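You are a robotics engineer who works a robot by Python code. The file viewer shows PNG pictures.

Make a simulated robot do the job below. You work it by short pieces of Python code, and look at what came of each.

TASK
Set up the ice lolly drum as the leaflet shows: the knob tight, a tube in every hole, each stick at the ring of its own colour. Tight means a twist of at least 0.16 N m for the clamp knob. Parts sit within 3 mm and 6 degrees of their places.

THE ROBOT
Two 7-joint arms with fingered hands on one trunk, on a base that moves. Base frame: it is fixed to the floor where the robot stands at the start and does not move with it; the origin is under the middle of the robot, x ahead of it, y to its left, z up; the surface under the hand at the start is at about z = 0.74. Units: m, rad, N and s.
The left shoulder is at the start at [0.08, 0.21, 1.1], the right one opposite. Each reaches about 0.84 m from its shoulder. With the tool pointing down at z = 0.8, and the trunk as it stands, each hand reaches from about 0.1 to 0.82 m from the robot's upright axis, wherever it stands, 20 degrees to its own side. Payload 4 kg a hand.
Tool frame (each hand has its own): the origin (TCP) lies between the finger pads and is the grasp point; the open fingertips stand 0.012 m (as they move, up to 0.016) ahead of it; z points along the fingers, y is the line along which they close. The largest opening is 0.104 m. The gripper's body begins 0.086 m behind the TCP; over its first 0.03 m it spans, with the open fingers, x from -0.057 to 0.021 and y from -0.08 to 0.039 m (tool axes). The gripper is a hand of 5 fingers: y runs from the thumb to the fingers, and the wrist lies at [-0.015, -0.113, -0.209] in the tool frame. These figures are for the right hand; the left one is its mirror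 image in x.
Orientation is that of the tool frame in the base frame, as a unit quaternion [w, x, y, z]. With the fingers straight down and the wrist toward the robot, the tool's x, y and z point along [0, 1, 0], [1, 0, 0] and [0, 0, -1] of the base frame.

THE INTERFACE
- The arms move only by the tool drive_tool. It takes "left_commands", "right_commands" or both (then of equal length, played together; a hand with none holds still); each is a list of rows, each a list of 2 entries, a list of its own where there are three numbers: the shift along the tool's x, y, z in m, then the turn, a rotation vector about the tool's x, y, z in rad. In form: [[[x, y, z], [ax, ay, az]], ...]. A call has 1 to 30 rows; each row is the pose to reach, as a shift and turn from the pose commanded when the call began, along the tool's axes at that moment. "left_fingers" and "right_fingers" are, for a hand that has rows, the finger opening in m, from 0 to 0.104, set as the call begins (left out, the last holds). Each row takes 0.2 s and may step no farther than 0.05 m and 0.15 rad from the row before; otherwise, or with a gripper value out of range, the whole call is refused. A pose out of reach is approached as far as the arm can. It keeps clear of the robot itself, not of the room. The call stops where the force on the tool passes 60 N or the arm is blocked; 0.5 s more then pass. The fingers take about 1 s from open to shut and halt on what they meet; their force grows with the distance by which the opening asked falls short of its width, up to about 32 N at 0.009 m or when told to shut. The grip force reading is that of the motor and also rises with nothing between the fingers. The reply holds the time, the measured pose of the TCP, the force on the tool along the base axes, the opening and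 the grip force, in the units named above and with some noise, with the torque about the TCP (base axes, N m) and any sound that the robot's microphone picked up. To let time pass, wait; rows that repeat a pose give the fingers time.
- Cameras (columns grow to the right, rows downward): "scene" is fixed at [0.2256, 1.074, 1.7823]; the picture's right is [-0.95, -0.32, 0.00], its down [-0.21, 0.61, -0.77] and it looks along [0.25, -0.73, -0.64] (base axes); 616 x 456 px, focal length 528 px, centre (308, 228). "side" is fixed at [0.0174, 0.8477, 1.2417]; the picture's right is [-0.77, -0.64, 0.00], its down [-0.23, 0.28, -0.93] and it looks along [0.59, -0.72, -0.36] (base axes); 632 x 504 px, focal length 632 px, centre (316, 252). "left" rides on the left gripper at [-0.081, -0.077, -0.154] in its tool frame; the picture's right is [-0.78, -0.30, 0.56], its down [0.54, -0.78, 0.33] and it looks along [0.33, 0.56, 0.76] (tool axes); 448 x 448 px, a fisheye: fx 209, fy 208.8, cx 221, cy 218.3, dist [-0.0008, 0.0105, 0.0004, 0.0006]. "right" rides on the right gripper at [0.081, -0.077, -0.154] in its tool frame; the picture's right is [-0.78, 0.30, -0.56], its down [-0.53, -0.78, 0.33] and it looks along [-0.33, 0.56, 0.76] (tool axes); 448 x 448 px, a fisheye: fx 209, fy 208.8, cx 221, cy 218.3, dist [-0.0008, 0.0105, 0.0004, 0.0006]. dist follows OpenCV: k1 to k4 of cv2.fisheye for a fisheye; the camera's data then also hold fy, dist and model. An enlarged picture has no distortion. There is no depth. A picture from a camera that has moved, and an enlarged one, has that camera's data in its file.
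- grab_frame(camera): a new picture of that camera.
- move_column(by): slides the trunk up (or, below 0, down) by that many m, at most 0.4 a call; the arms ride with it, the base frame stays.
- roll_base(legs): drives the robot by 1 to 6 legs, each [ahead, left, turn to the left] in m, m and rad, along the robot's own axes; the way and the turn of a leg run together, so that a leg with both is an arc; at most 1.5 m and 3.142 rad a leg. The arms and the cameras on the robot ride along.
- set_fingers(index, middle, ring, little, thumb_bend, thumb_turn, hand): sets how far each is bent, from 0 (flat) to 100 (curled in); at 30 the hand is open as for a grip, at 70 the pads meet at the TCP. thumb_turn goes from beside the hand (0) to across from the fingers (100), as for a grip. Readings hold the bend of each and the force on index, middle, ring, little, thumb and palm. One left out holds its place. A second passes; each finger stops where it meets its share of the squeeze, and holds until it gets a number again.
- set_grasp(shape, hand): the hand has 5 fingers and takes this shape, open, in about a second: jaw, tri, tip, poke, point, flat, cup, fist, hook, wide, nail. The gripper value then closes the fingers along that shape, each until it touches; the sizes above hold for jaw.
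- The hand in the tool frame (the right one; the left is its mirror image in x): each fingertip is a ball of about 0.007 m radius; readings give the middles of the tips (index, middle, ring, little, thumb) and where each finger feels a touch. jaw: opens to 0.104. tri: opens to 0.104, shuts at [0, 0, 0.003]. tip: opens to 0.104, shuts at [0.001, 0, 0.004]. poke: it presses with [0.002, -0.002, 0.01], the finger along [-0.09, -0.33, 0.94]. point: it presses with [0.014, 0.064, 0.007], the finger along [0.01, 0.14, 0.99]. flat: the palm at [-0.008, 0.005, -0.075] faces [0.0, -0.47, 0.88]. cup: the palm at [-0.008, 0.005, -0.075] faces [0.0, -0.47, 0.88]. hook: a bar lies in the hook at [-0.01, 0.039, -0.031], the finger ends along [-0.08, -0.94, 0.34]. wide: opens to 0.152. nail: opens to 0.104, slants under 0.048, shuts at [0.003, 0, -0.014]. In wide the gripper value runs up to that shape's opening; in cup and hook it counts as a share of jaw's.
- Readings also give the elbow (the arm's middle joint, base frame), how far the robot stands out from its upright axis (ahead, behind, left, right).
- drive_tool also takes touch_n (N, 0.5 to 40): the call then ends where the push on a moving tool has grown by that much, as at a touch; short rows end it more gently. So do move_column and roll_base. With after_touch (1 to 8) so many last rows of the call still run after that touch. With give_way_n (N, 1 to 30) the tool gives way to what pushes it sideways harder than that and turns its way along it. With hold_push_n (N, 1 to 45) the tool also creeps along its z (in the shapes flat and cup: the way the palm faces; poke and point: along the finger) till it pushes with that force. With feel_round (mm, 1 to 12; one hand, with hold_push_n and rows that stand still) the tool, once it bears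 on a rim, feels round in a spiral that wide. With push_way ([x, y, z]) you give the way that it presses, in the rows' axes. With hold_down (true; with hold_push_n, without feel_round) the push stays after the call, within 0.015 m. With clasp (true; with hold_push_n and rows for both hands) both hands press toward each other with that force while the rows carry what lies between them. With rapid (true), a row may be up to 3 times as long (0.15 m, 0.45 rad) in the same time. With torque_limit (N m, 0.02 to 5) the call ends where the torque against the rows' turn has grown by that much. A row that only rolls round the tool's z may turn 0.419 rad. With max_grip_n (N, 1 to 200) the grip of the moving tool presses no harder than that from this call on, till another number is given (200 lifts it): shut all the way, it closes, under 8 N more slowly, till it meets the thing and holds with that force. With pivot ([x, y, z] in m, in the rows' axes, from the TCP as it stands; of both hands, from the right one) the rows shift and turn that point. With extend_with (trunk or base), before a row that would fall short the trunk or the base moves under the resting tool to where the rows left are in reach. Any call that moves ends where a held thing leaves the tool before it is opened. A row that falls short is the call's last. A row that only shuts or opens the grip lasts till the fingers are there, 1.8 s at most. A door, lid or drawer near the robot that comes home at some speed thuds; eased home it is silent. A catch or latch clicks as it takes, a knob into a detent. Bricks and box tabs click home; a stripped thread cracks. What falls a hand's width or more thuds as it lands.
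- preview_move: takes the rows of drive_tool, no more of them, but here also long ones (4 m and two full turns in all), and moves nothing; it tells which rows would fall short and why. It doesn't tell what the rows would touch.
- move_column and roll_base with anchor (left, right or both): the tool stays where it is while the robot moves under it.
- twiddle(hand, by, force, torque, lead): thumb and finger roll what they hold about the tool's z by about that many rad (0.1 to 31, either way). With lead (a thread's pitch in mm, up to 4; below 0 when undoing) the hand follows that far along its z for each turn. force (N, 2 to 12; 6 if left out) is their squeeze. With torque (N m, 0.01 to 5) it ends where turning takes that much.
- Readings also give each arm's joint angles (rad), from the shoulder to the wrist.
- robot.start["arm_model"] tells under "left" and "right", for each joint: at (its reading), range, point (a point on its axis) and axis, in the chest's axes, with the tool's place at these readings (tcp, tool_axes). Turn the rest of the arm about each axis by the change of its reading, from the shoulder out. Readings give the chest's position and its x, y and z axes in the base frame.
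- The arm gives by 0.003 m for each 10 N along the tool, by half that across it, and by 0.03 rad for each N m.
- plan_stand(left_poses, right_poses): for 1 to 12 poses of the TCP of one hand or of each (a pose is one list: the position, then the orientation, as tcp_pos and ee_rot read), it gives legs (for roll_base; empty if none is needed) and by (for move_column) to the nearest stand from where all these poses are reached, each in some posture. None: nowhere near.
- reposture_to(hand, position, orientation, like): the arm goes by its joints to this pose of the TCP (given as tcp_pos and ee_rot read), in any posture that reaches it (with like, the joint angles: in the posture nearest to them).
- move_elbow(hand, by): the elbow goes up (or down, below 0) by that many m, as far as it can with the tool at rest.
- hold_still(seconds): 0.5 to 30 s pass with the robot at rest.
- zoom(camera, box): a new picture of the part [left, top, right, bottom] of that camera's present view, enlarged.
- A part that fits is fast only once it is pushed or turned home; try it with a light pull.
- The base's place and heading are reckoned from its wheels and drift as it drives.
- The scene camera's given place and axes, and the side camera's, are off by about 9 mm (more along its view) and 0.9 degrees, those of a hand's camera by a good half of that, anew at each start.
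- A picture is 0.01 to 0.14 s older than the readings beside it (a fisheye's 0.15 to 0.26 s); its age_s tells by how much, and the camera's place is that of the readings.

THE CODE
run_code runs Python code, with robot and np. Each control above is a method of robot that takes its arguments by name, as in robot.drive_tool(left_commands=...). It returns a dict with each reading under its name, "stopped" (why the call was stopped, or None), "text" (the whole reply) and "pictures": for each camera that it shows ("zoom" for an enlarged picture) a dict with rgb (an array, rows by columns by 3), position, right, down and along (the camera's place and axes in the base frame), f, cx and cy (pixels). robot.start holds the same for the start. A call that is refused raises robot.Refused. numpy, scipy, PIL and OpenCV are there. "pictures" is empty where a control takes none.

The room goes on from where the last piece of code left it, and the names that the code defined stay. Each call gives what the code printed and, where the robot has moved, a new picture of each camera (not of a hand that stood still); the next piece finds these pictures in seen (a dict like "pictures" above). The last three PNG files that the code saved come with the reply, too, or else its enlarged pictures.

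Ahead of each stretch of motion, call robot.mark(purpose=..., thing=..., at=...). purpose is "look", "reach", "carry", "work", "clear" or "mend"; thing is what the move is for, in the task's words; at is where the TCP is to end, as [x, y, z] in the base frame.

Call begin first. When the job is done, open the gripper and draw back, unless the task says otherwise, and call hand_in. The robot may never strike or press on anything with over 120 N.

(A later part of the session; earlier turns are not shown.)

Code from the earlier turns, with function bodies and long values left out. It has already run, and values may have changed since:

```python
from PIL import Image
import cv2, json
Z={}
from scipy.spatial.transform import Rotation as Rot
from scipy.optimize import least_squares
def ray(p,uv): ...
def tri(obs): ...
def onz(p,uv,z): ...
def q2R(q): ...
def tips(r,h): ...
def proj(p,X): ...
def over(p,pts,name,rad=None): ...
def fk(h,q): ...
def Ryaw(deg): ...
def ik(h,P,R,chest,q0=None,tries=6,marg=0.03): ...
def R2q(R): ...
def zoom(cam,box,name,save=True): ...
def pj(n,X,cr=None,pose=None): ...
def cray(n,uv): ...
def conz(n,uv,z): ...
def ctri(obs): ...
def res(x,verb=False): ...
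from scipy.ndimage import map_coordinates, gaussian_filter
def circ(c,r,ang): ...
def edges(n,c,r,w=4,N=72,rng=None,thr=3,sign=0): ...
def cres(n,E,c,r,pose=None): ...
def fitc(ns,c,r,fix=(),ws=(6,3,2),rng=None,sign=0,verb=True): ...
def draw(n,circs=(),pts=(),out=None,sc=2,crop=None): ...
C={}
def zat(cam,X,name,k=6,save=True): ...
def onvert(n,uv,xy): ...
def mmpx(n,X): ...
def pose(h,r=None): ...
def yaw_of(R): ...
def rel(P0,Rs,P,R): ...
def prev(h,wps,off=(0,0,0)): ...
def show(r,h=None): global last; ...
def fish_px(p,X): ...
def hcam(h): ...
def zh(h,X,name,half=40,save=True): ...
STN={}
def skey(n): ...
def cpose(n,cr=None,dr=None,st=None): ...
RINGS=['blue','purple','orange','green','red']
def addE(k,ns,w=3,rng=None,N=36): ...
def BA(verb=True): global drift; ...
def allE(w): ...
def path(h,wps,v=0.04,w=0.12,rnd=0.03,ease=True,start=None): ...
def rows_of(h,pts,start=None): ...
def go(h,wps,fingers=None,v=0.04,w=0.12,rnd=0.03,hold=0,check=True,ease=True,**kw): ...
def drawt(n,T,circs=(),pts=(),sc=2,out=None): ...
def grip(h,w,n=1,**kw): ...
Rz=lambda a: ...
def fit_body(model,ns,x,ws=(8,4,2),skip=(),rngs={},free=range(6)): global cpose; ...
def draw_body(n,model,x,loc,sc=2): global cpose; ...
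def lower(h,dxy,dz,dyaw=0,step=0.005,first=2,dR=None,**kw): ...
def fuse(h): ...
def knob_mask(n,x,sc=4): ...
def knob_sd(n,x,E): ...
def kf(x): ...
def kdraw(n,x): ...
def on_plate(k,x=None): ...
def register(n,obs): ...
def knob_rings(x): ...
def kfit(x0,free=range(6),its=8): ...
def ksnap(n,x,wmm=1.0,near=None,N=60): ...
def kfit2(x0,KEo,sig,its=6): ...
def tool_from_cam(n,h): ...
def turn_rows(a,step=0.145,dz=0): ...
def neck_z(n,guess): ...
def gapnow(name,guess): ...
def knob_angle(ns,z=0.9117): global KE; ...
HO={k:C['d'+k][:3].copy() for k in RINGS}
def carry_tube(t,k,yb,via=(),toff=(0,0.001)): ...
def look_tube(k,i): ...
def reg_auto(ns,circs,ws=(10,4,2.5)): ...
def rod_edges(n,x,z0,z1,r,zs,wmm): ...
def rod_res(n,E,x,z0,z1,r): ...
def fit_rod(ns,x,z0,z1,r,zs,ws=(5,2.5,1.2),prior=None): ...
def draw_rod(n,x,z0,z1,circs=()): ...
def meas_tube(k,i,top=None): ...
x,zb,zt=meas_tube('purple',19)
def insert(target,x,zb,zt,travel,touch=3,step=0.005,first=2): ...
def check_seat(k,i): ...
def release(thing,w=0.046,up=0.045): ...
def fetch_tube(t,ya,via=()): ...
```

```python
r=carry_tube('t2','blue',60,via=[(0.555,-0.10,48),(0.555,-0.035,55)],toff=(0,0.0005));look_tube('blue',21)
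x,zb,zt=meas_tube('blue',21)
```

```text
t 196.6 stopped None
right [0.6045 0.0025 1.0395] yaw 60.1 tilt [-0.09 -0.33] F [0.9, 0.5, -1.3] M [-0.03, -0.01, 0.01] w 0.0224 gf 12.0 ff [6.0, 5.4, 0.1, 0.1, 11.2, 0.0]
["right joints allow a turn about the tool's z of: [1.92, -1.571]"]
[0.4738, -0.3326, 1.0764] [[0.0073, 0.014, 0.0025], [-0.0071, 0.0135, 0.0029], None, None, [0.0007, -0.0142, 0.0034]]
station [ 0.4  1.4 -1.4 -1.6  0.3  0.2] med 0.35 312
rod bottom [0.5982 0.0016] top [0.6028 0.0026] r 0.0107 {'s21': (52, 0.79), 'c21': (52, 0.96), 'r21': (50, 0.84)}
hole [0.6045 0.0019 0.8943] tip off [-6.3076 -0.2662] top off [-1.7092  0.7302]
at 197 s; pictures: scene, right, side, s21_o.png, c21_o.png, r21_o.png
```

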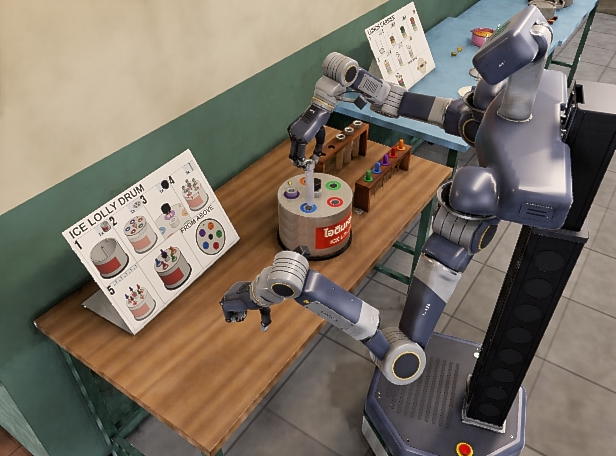

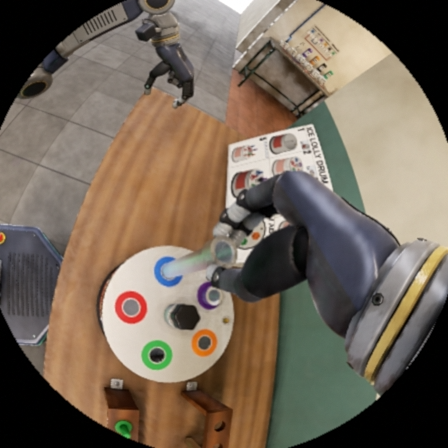

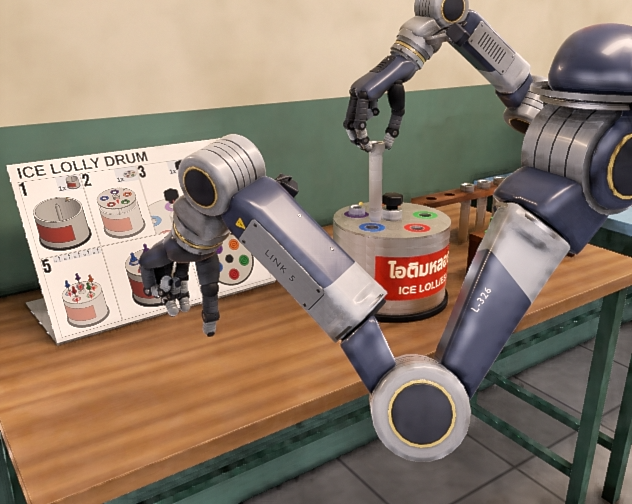

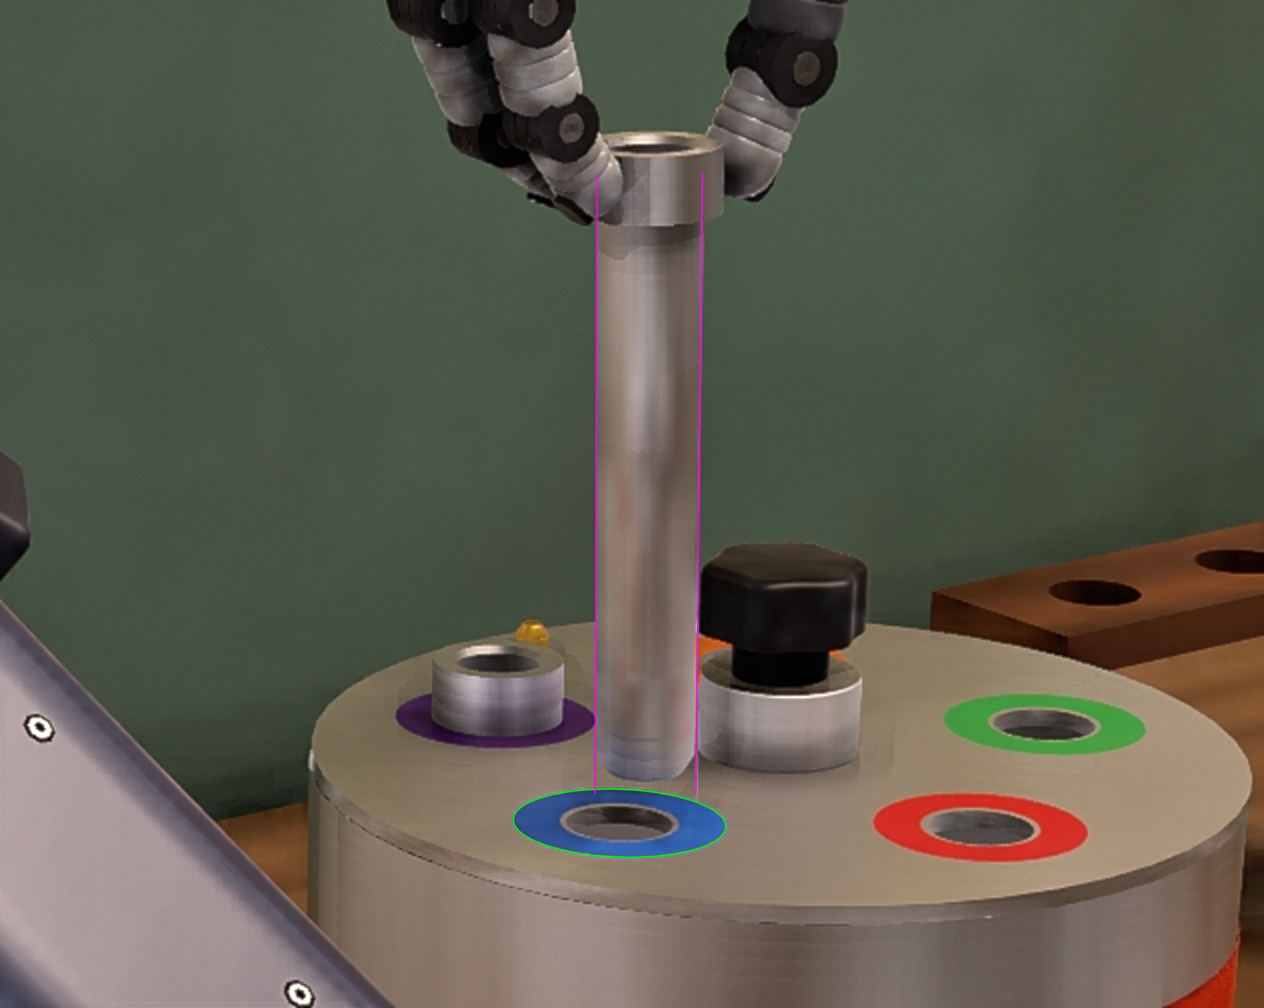

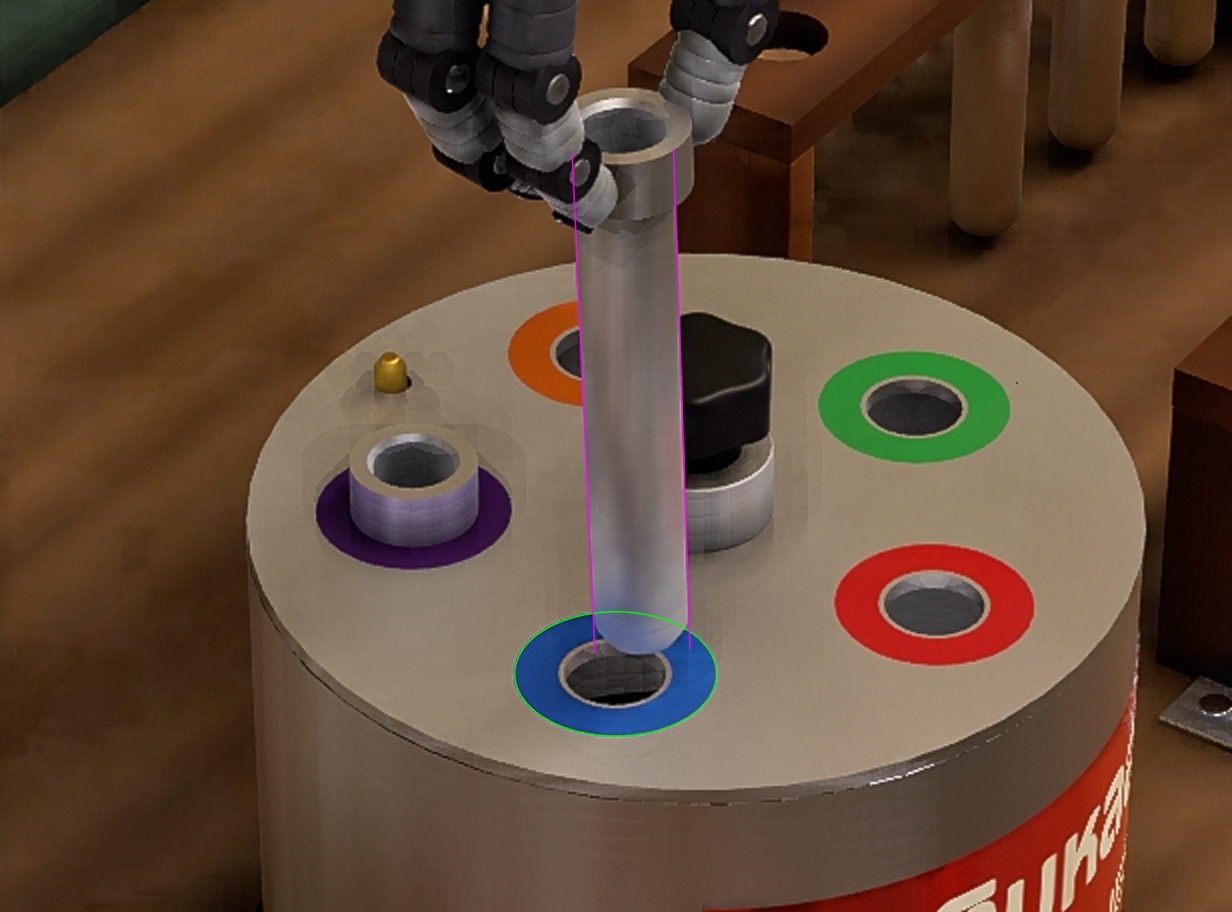

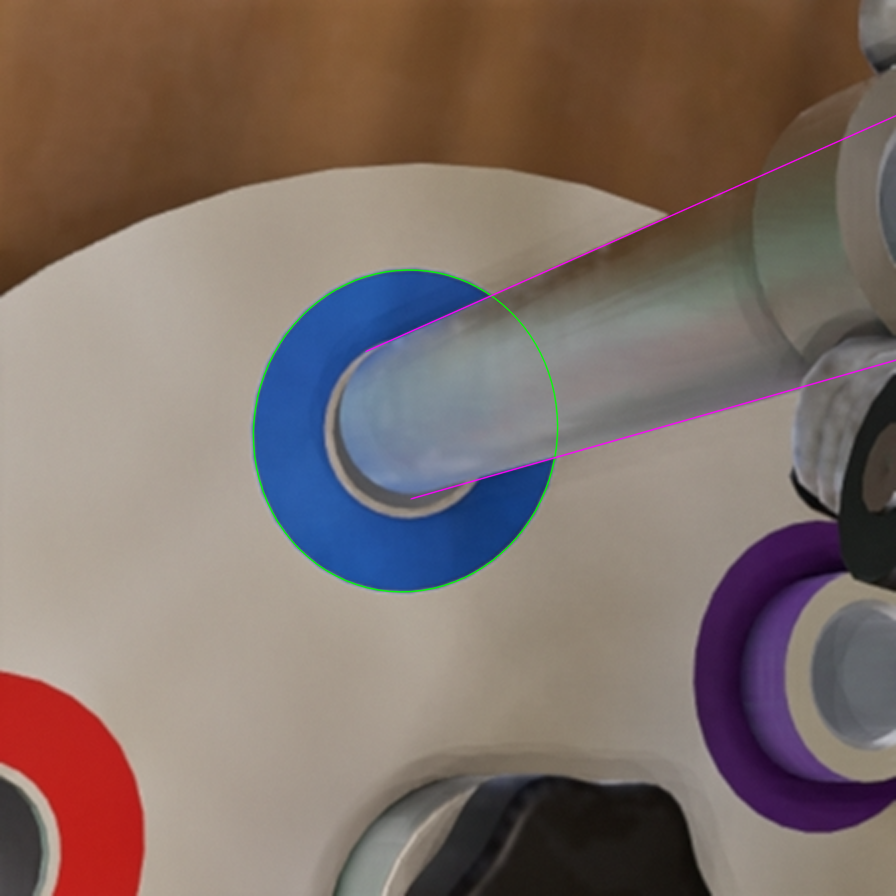

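```python
r=insert(HO['blue'],x,zb,zt,0.1340);check_seat('blue',22)
```

```text
dR [ 0.43 -1.97  0.  ] dxy [ 1.5706 -0.7602]
t 202.4 stopped None
right [0.6071 0.0032 0.9064] yaw 60.0 tilt [1.84 0.22] F [0.2, -0.1, 0.9] M [0.03, -0.04, -0.04] w 0.0206 gf 8.9 ff [2.9, 3.7, 0.0, 0.0, 6.1, 0.0]
["right joints allow a turn about the tool's z of: [3.142, -2.793]"]
at 202 s; pictures: scene, right, side, s22_o.png, c22_o.png
```

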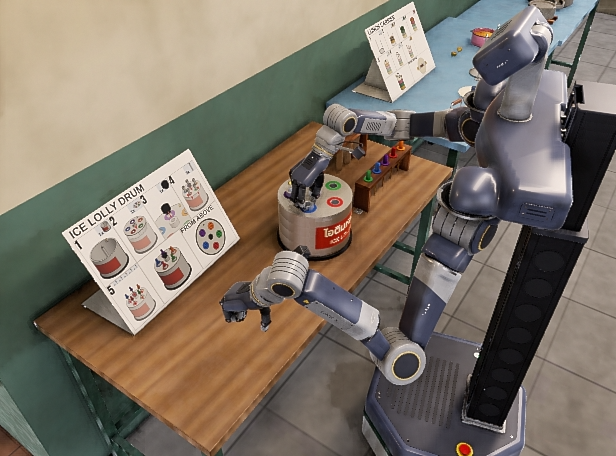

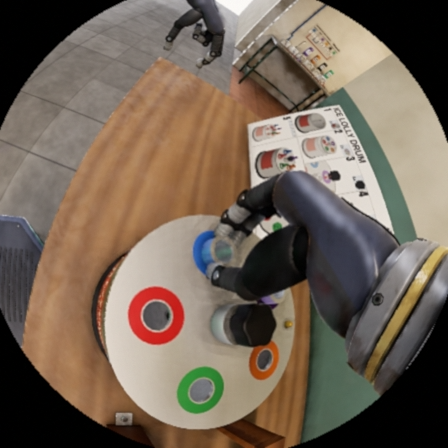

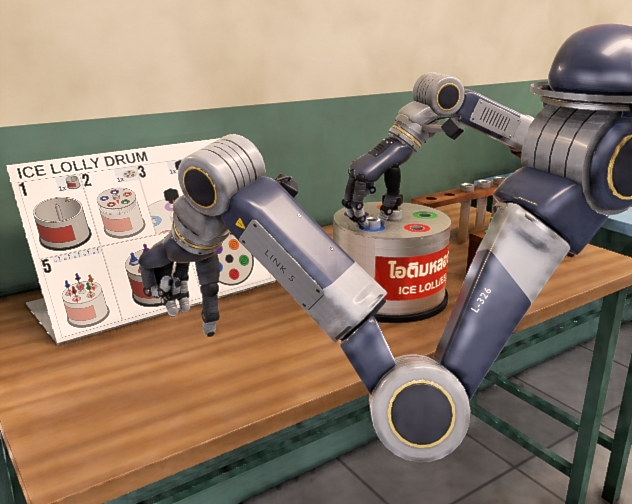

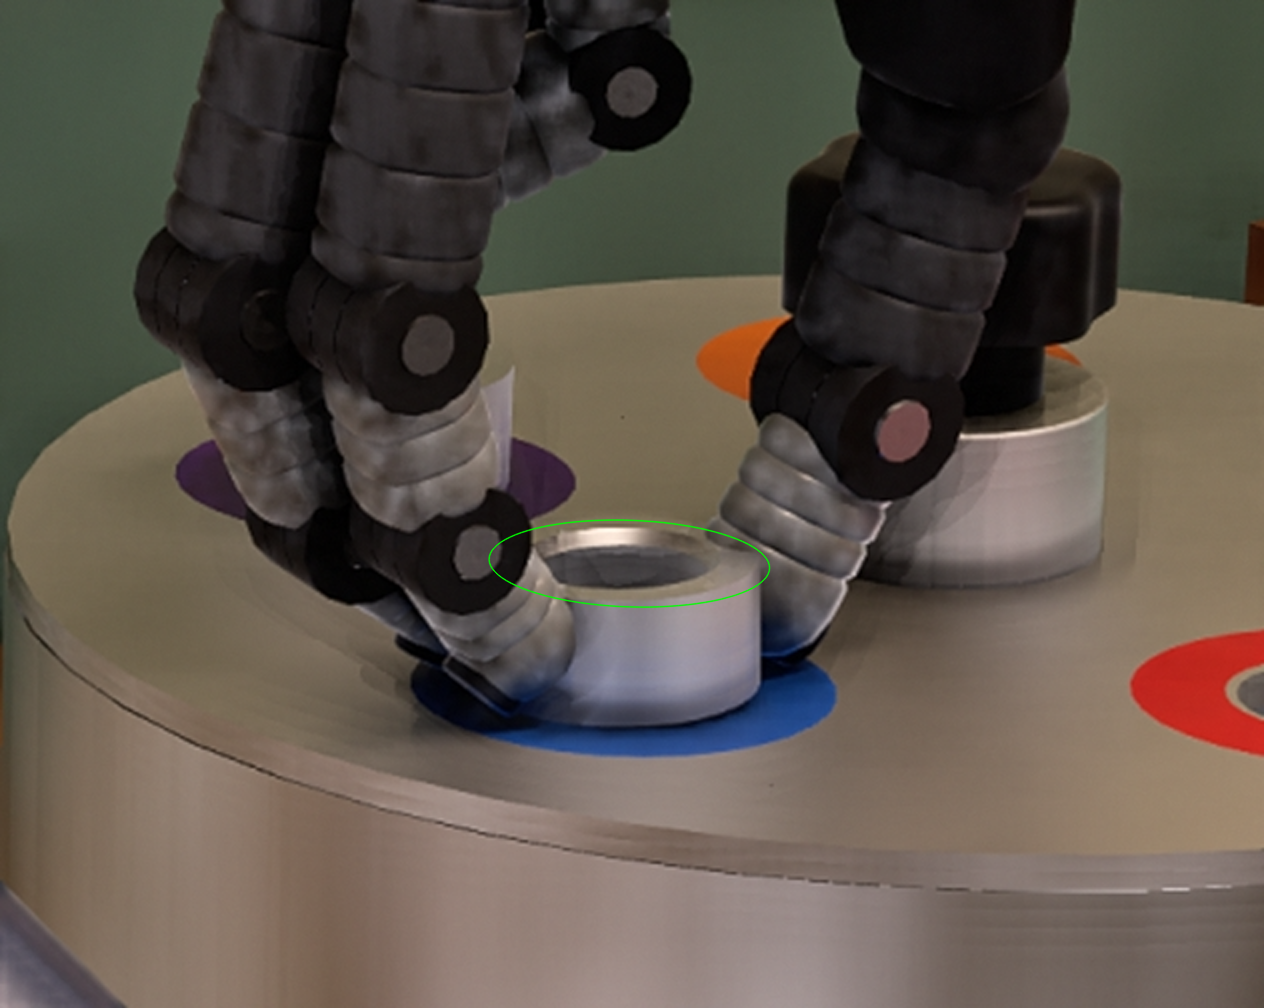

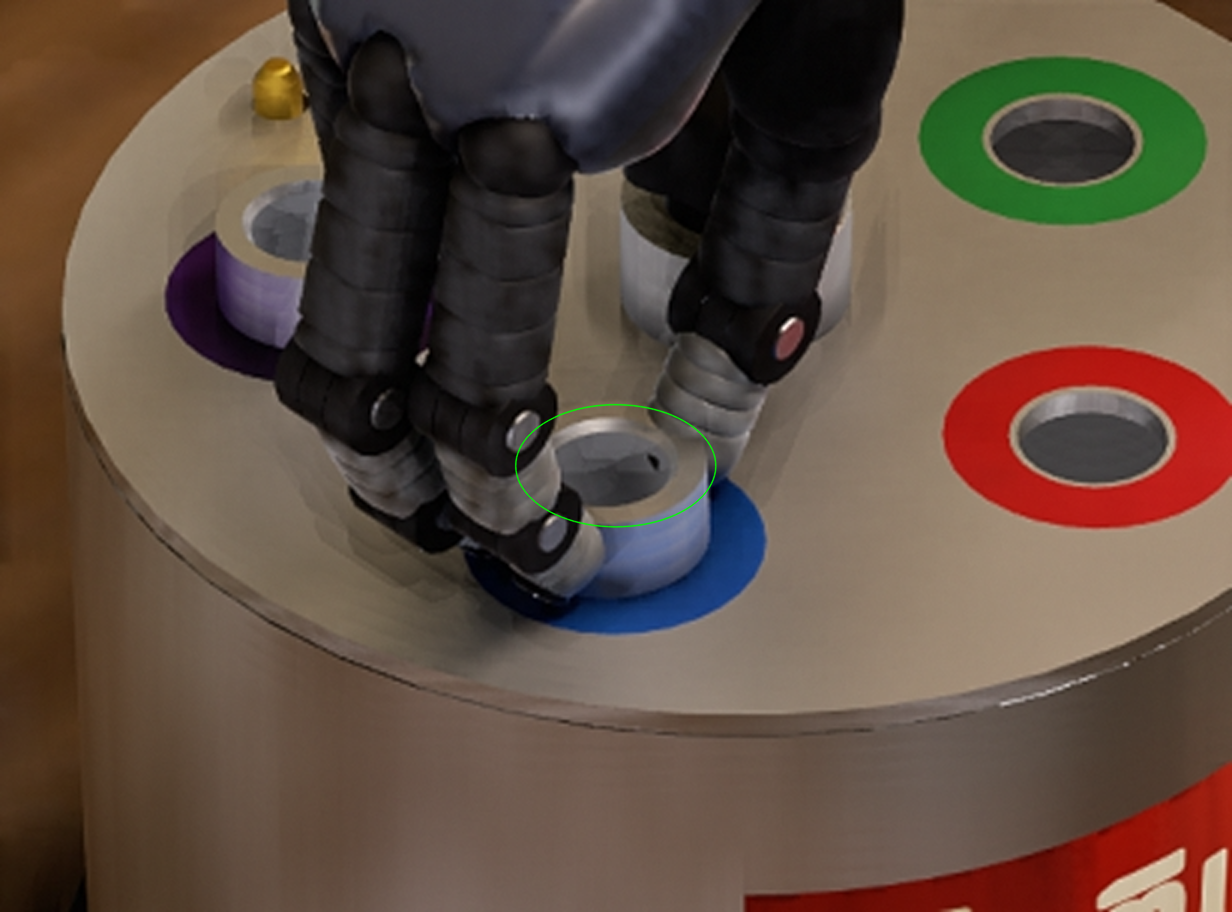

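```python
release('tube in the blue hole',w=0.044);r=fetch_tube('t3',30)
```

```text
t 204.1 stopped None
right [0.6052 0.0006 0.9069] yaw 60.1 tilt [1.7  0.14] F [0.0, -0.3, 4.9] M [-0.12, 0.09, 0.0] w 0.0475 gf 0.0 ff [0.0, 0.0, 0.0, 0.0, 4.9, 0.0]
["right joints allow a turn about the tool's z of: [3.142, -2.793]"]
[[0.0088, 0.0283, 0.0042], [-0.0088, 0.0289, 0.0042]] [0.0003, -0.0349, 0.0035]
t 207.6 stopped None
right [ 0.6359 -0.4133  0.9032] yaw 29.9 tilt [0.11 0.2 ] F [-0.9, -0.5, 0.1] M [0.01, -0.02, 0.0] w 0.0441 gf 0.0 ff [0.0, 0.1, 0.0, 0.1, 0.0, 0.0]
["right joints allow a turn about the tool's z of: [3.665, -1.396]"]
[0.2776, -0.4653, 0.9743]
tcp [ 0.6359 -0.4133  0.9032] by camera [ 0.634  -0.4125  0.9027]
t 208.6 stopped None
right [ 0.6373 -0.4114  0.8773] yaw 30.0 tilt [0.11 0.2 ] F [0.0, -0.1, 0.6] M [-0.03, -0.02, 0.02] w 0.0441 gf 0.0 ff [0.1, 0.1, 0.0, 0.0, 0.0, 0.1]
["right joints allow a turn about the tool's z of: [1.92, -1.396]"]
t 210.1 stopped None
right [ 0.6371 -0.4116  0.8772] yaw 29.8 tilt [0. 0.] F [0.5, 0.2, 0.7] M [0.0, 0.0, 0.02] w 0.0219 gf 9.6 ff [3.5, 4.5, 0.0, 0.1, 8.5, 0.0]
["right joints allow a turn about the tool's z of: [1.92, -1.396]"]
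[[0.0091, 0.0161, 0.003], [-0.009, 0.0171, 0.0035]] [-0.0003, -0.0208, 0.0027]
[[0.0054, 0.013, 0.0038], [-0.0054, 0.0135, 0.0042], None, None, [0.0001, -0.0159, 0.0039]]
at 210 s; pictures: scene, right, side, rgt3_o.png, sgt3_o.png
```

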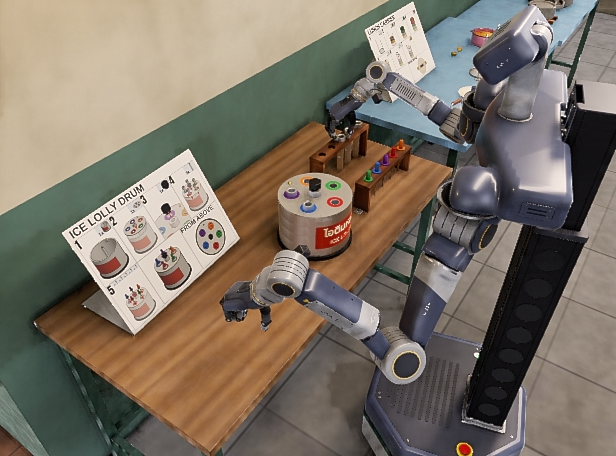

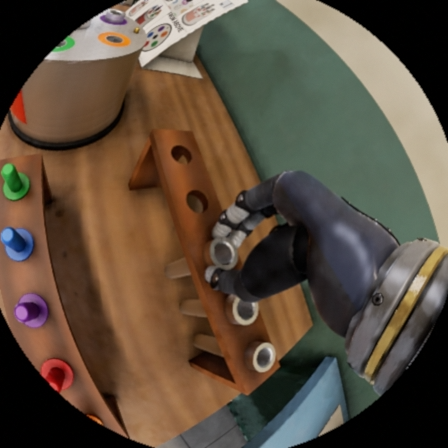

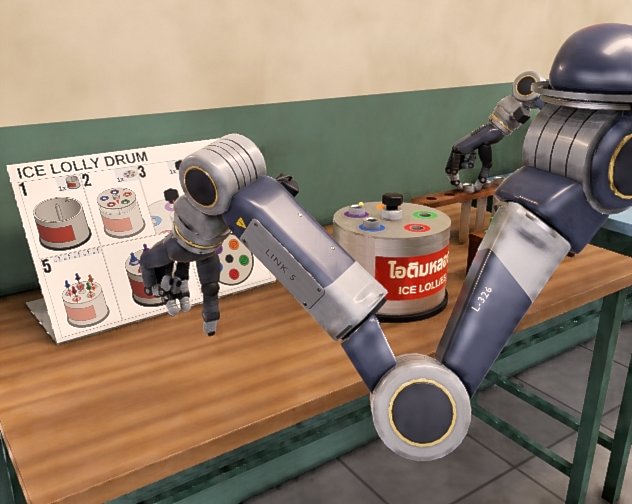

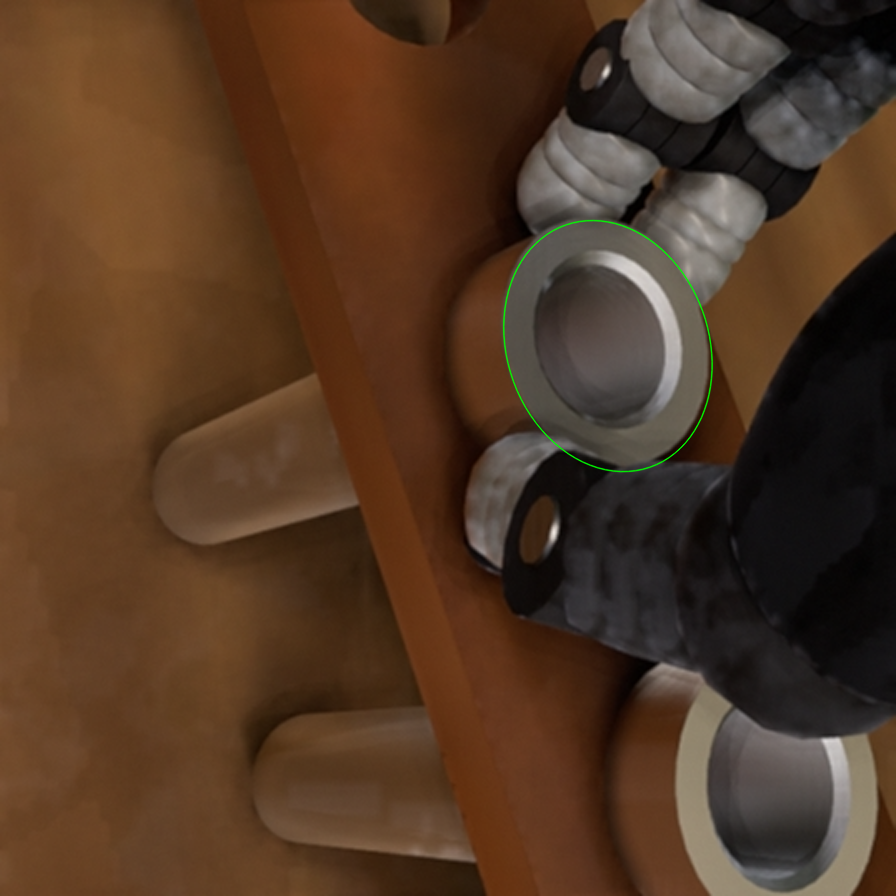

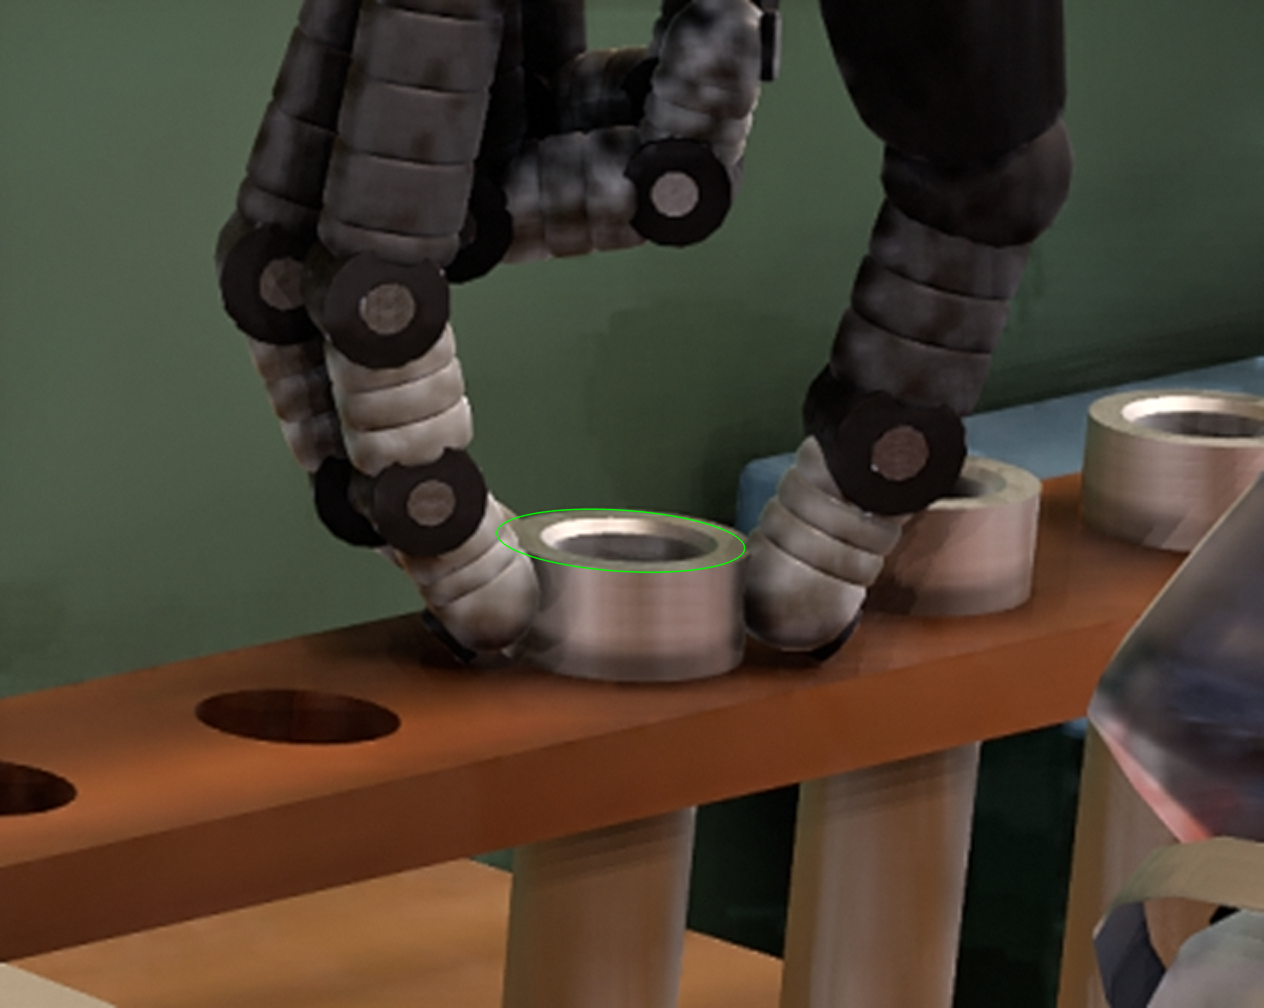

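```python
r=carry_tube('t3','red',110,via=[(0.552,-0.12,95)],toff=(0,-0.0005));look_tube('red',23)
x,zb,zt=meas_tube('red',23);print(r['right_joint angles'])
```

```text
t 215.3 stopped None
right [ 0.5446 -0.0479  1.0395] yaw 110.0 tilt [-0.13  0.09] F [-0.1, 0.1, -0.4] M [0.0, 0.04, 0.0] w 0.0218 gf 8.4 ff [4.4, 5.1, 0.0, 0.0, 8.5, 0.0]
["right joints allow a turn about the tool's z of: [2.443, -1.047]"]
[0.4623, -0.3587, 1.073] [[0.0057, 0.0135, 0.0033], [-0.0066, 0.0133, 0.0044], None, None, [0.0, -0.0162, 0.0021]]
station [ 0.2 -0.3 -1.5  0.2  0.2 -2.6] med 0.26 287
rod bottom [ 0.5412 -0.0495] top [ 0.5424 -0.049 ] r 0.0107 {'s23': (52, 0.9), 'c23': (52, 0.71), 'r23': (49, 0.86)}
hole [ 0.5441 -0.0467  0.8943] tip off [-2.8273 -2.8167] top off [-1.6374 -2.3098]
[0.463, 1.482, -0.944, 1.473, 1.934, -1.758, -0.777]
at 215 s; pictures: scene, right, side, s23_o.png, c23_o.png, r23_o.png
```

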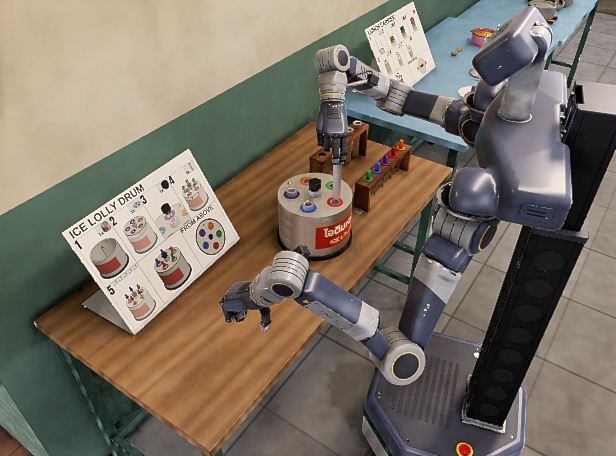

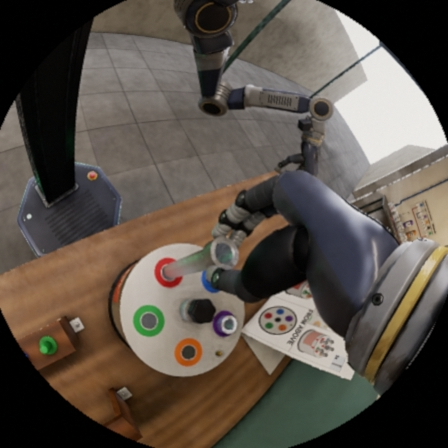

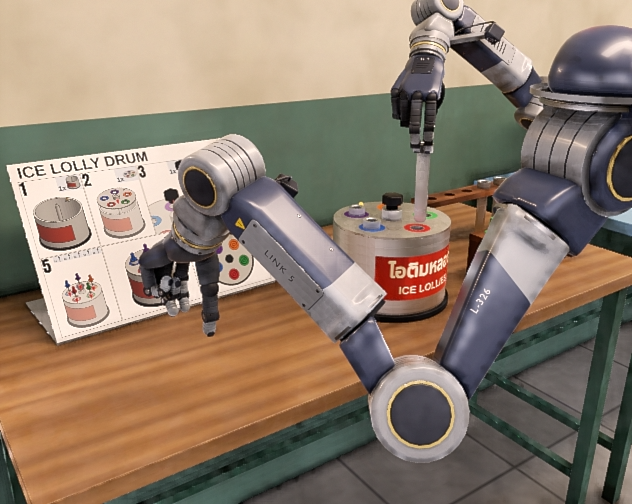

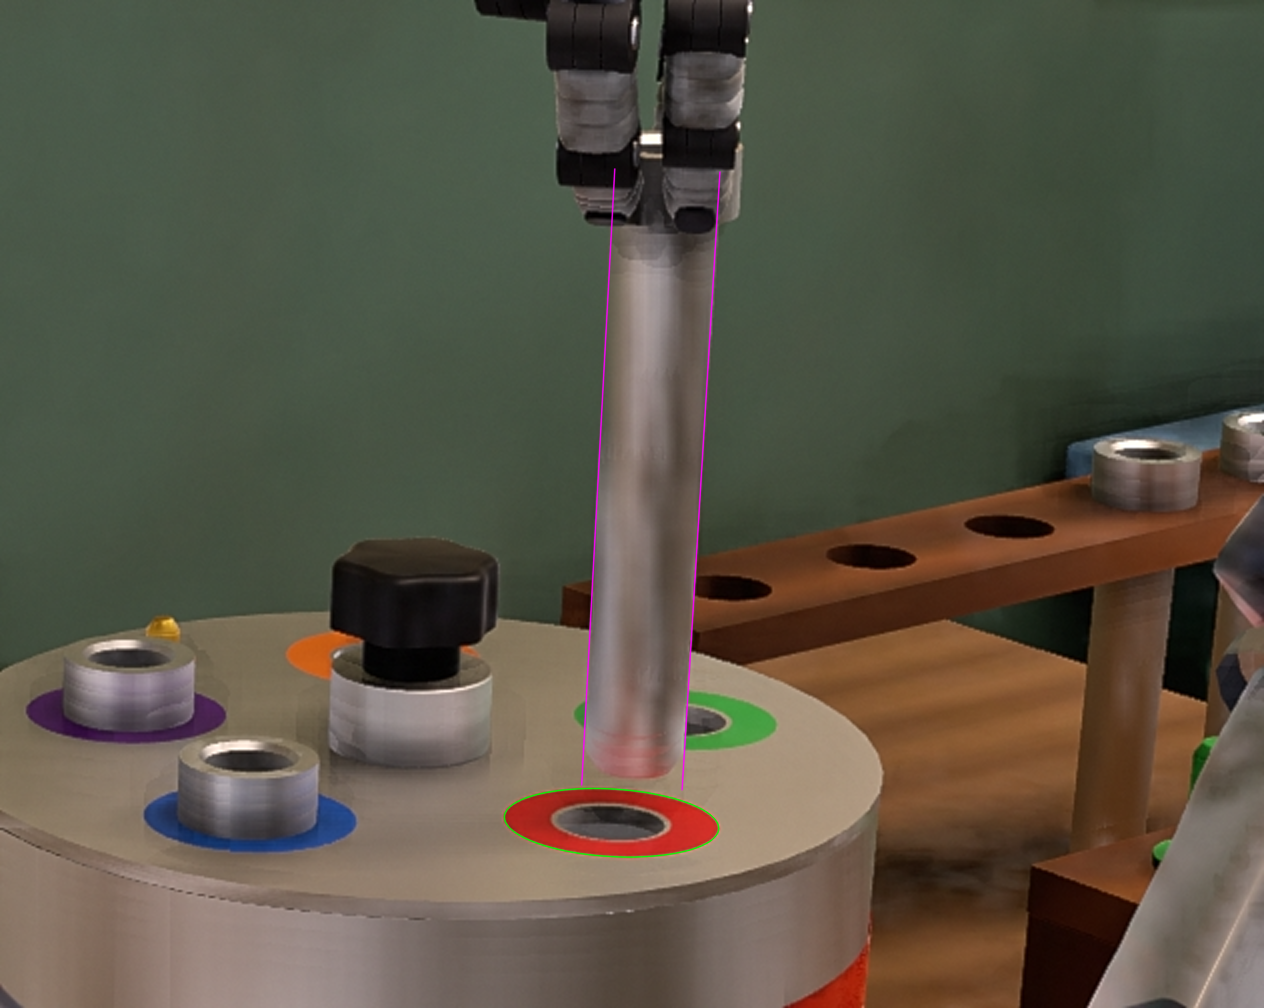

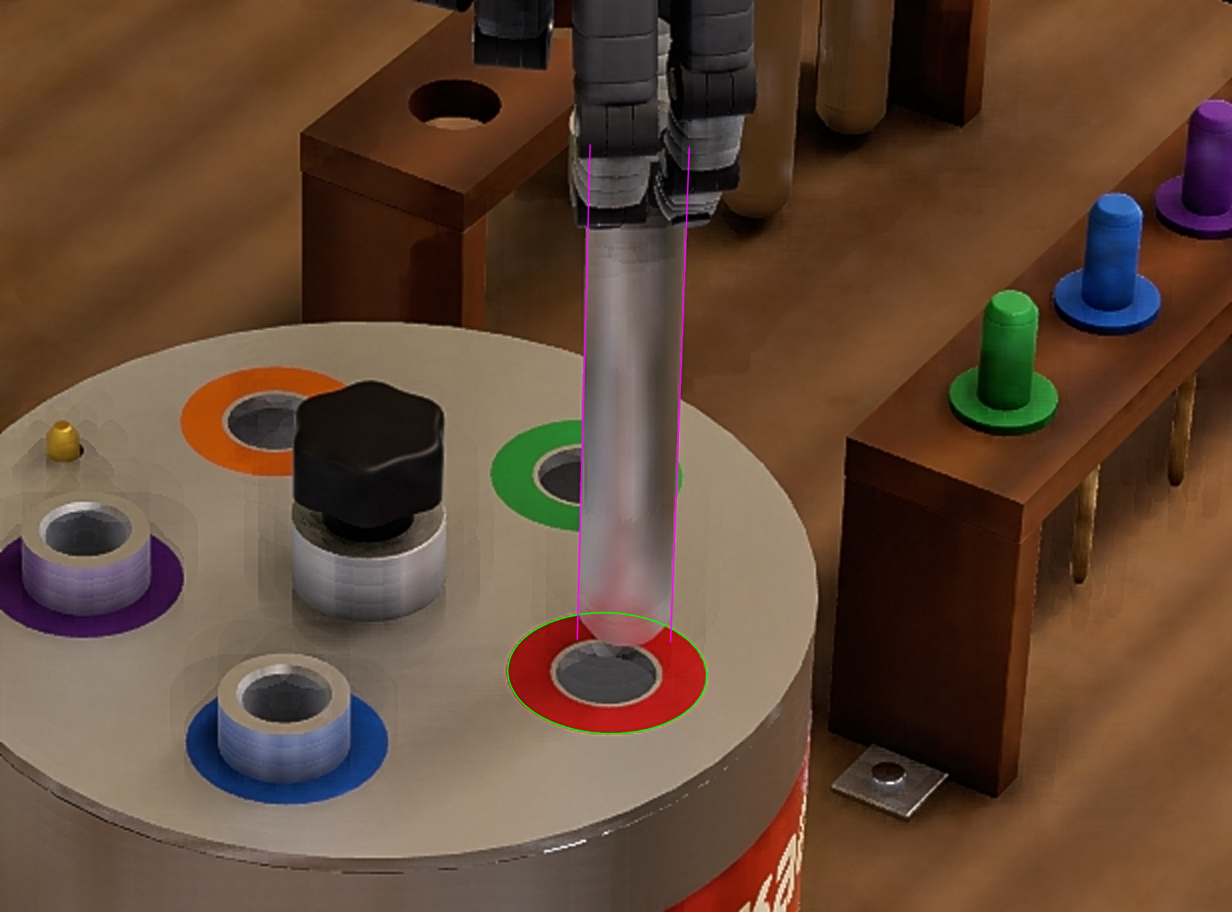

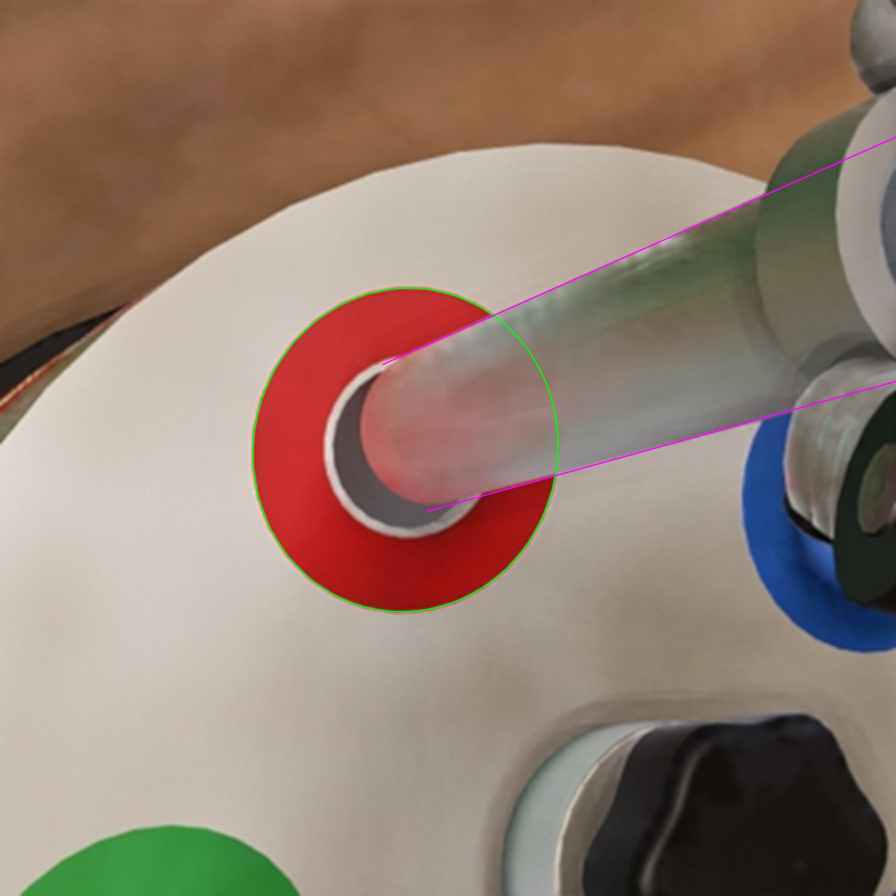

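```python
print('collar underside: tube 2',onvert('s21',(723/2,214/2),[0.6028,0.0026])[0],'tube 3',onvert('s23',(738/2,214/2),x[2:4])[0])
dzc=onvert('s23',(738/2,214/2),x[2:4])[0]-onvert('s21',(723/2,214/2),[0.6028,0.0026])[0]
r=insert(HO['red'],x,zb,zt,0.1335+float(np.clip(dzc,-0.002,0.003)));check_seat('red',24)
```

```text
collar underside: tube 2 1.0275359601163245 tube 3 1.0270496613744007
dR [ 0.22 -0.51  0.  ] dxy [1.6016 2.2946]
t 221.2 stopped None
right [ 0.5439 -0.0461  0.9063] yaw 110.0 tilt [0.5  0.44] F [1.0, 1.1, 0.3] M [0.02, 0.02, 0.04] w 0.0234 gf 8.6 ff [5.1, 6.0, 0.1, 0.0, 8.4, 0.0]
["right joints allow a turn about the tool's z of: [3.491, -2.269]"]
at 221 s; pictures: scene, right, side, s24_o.png, c24_o.png
```

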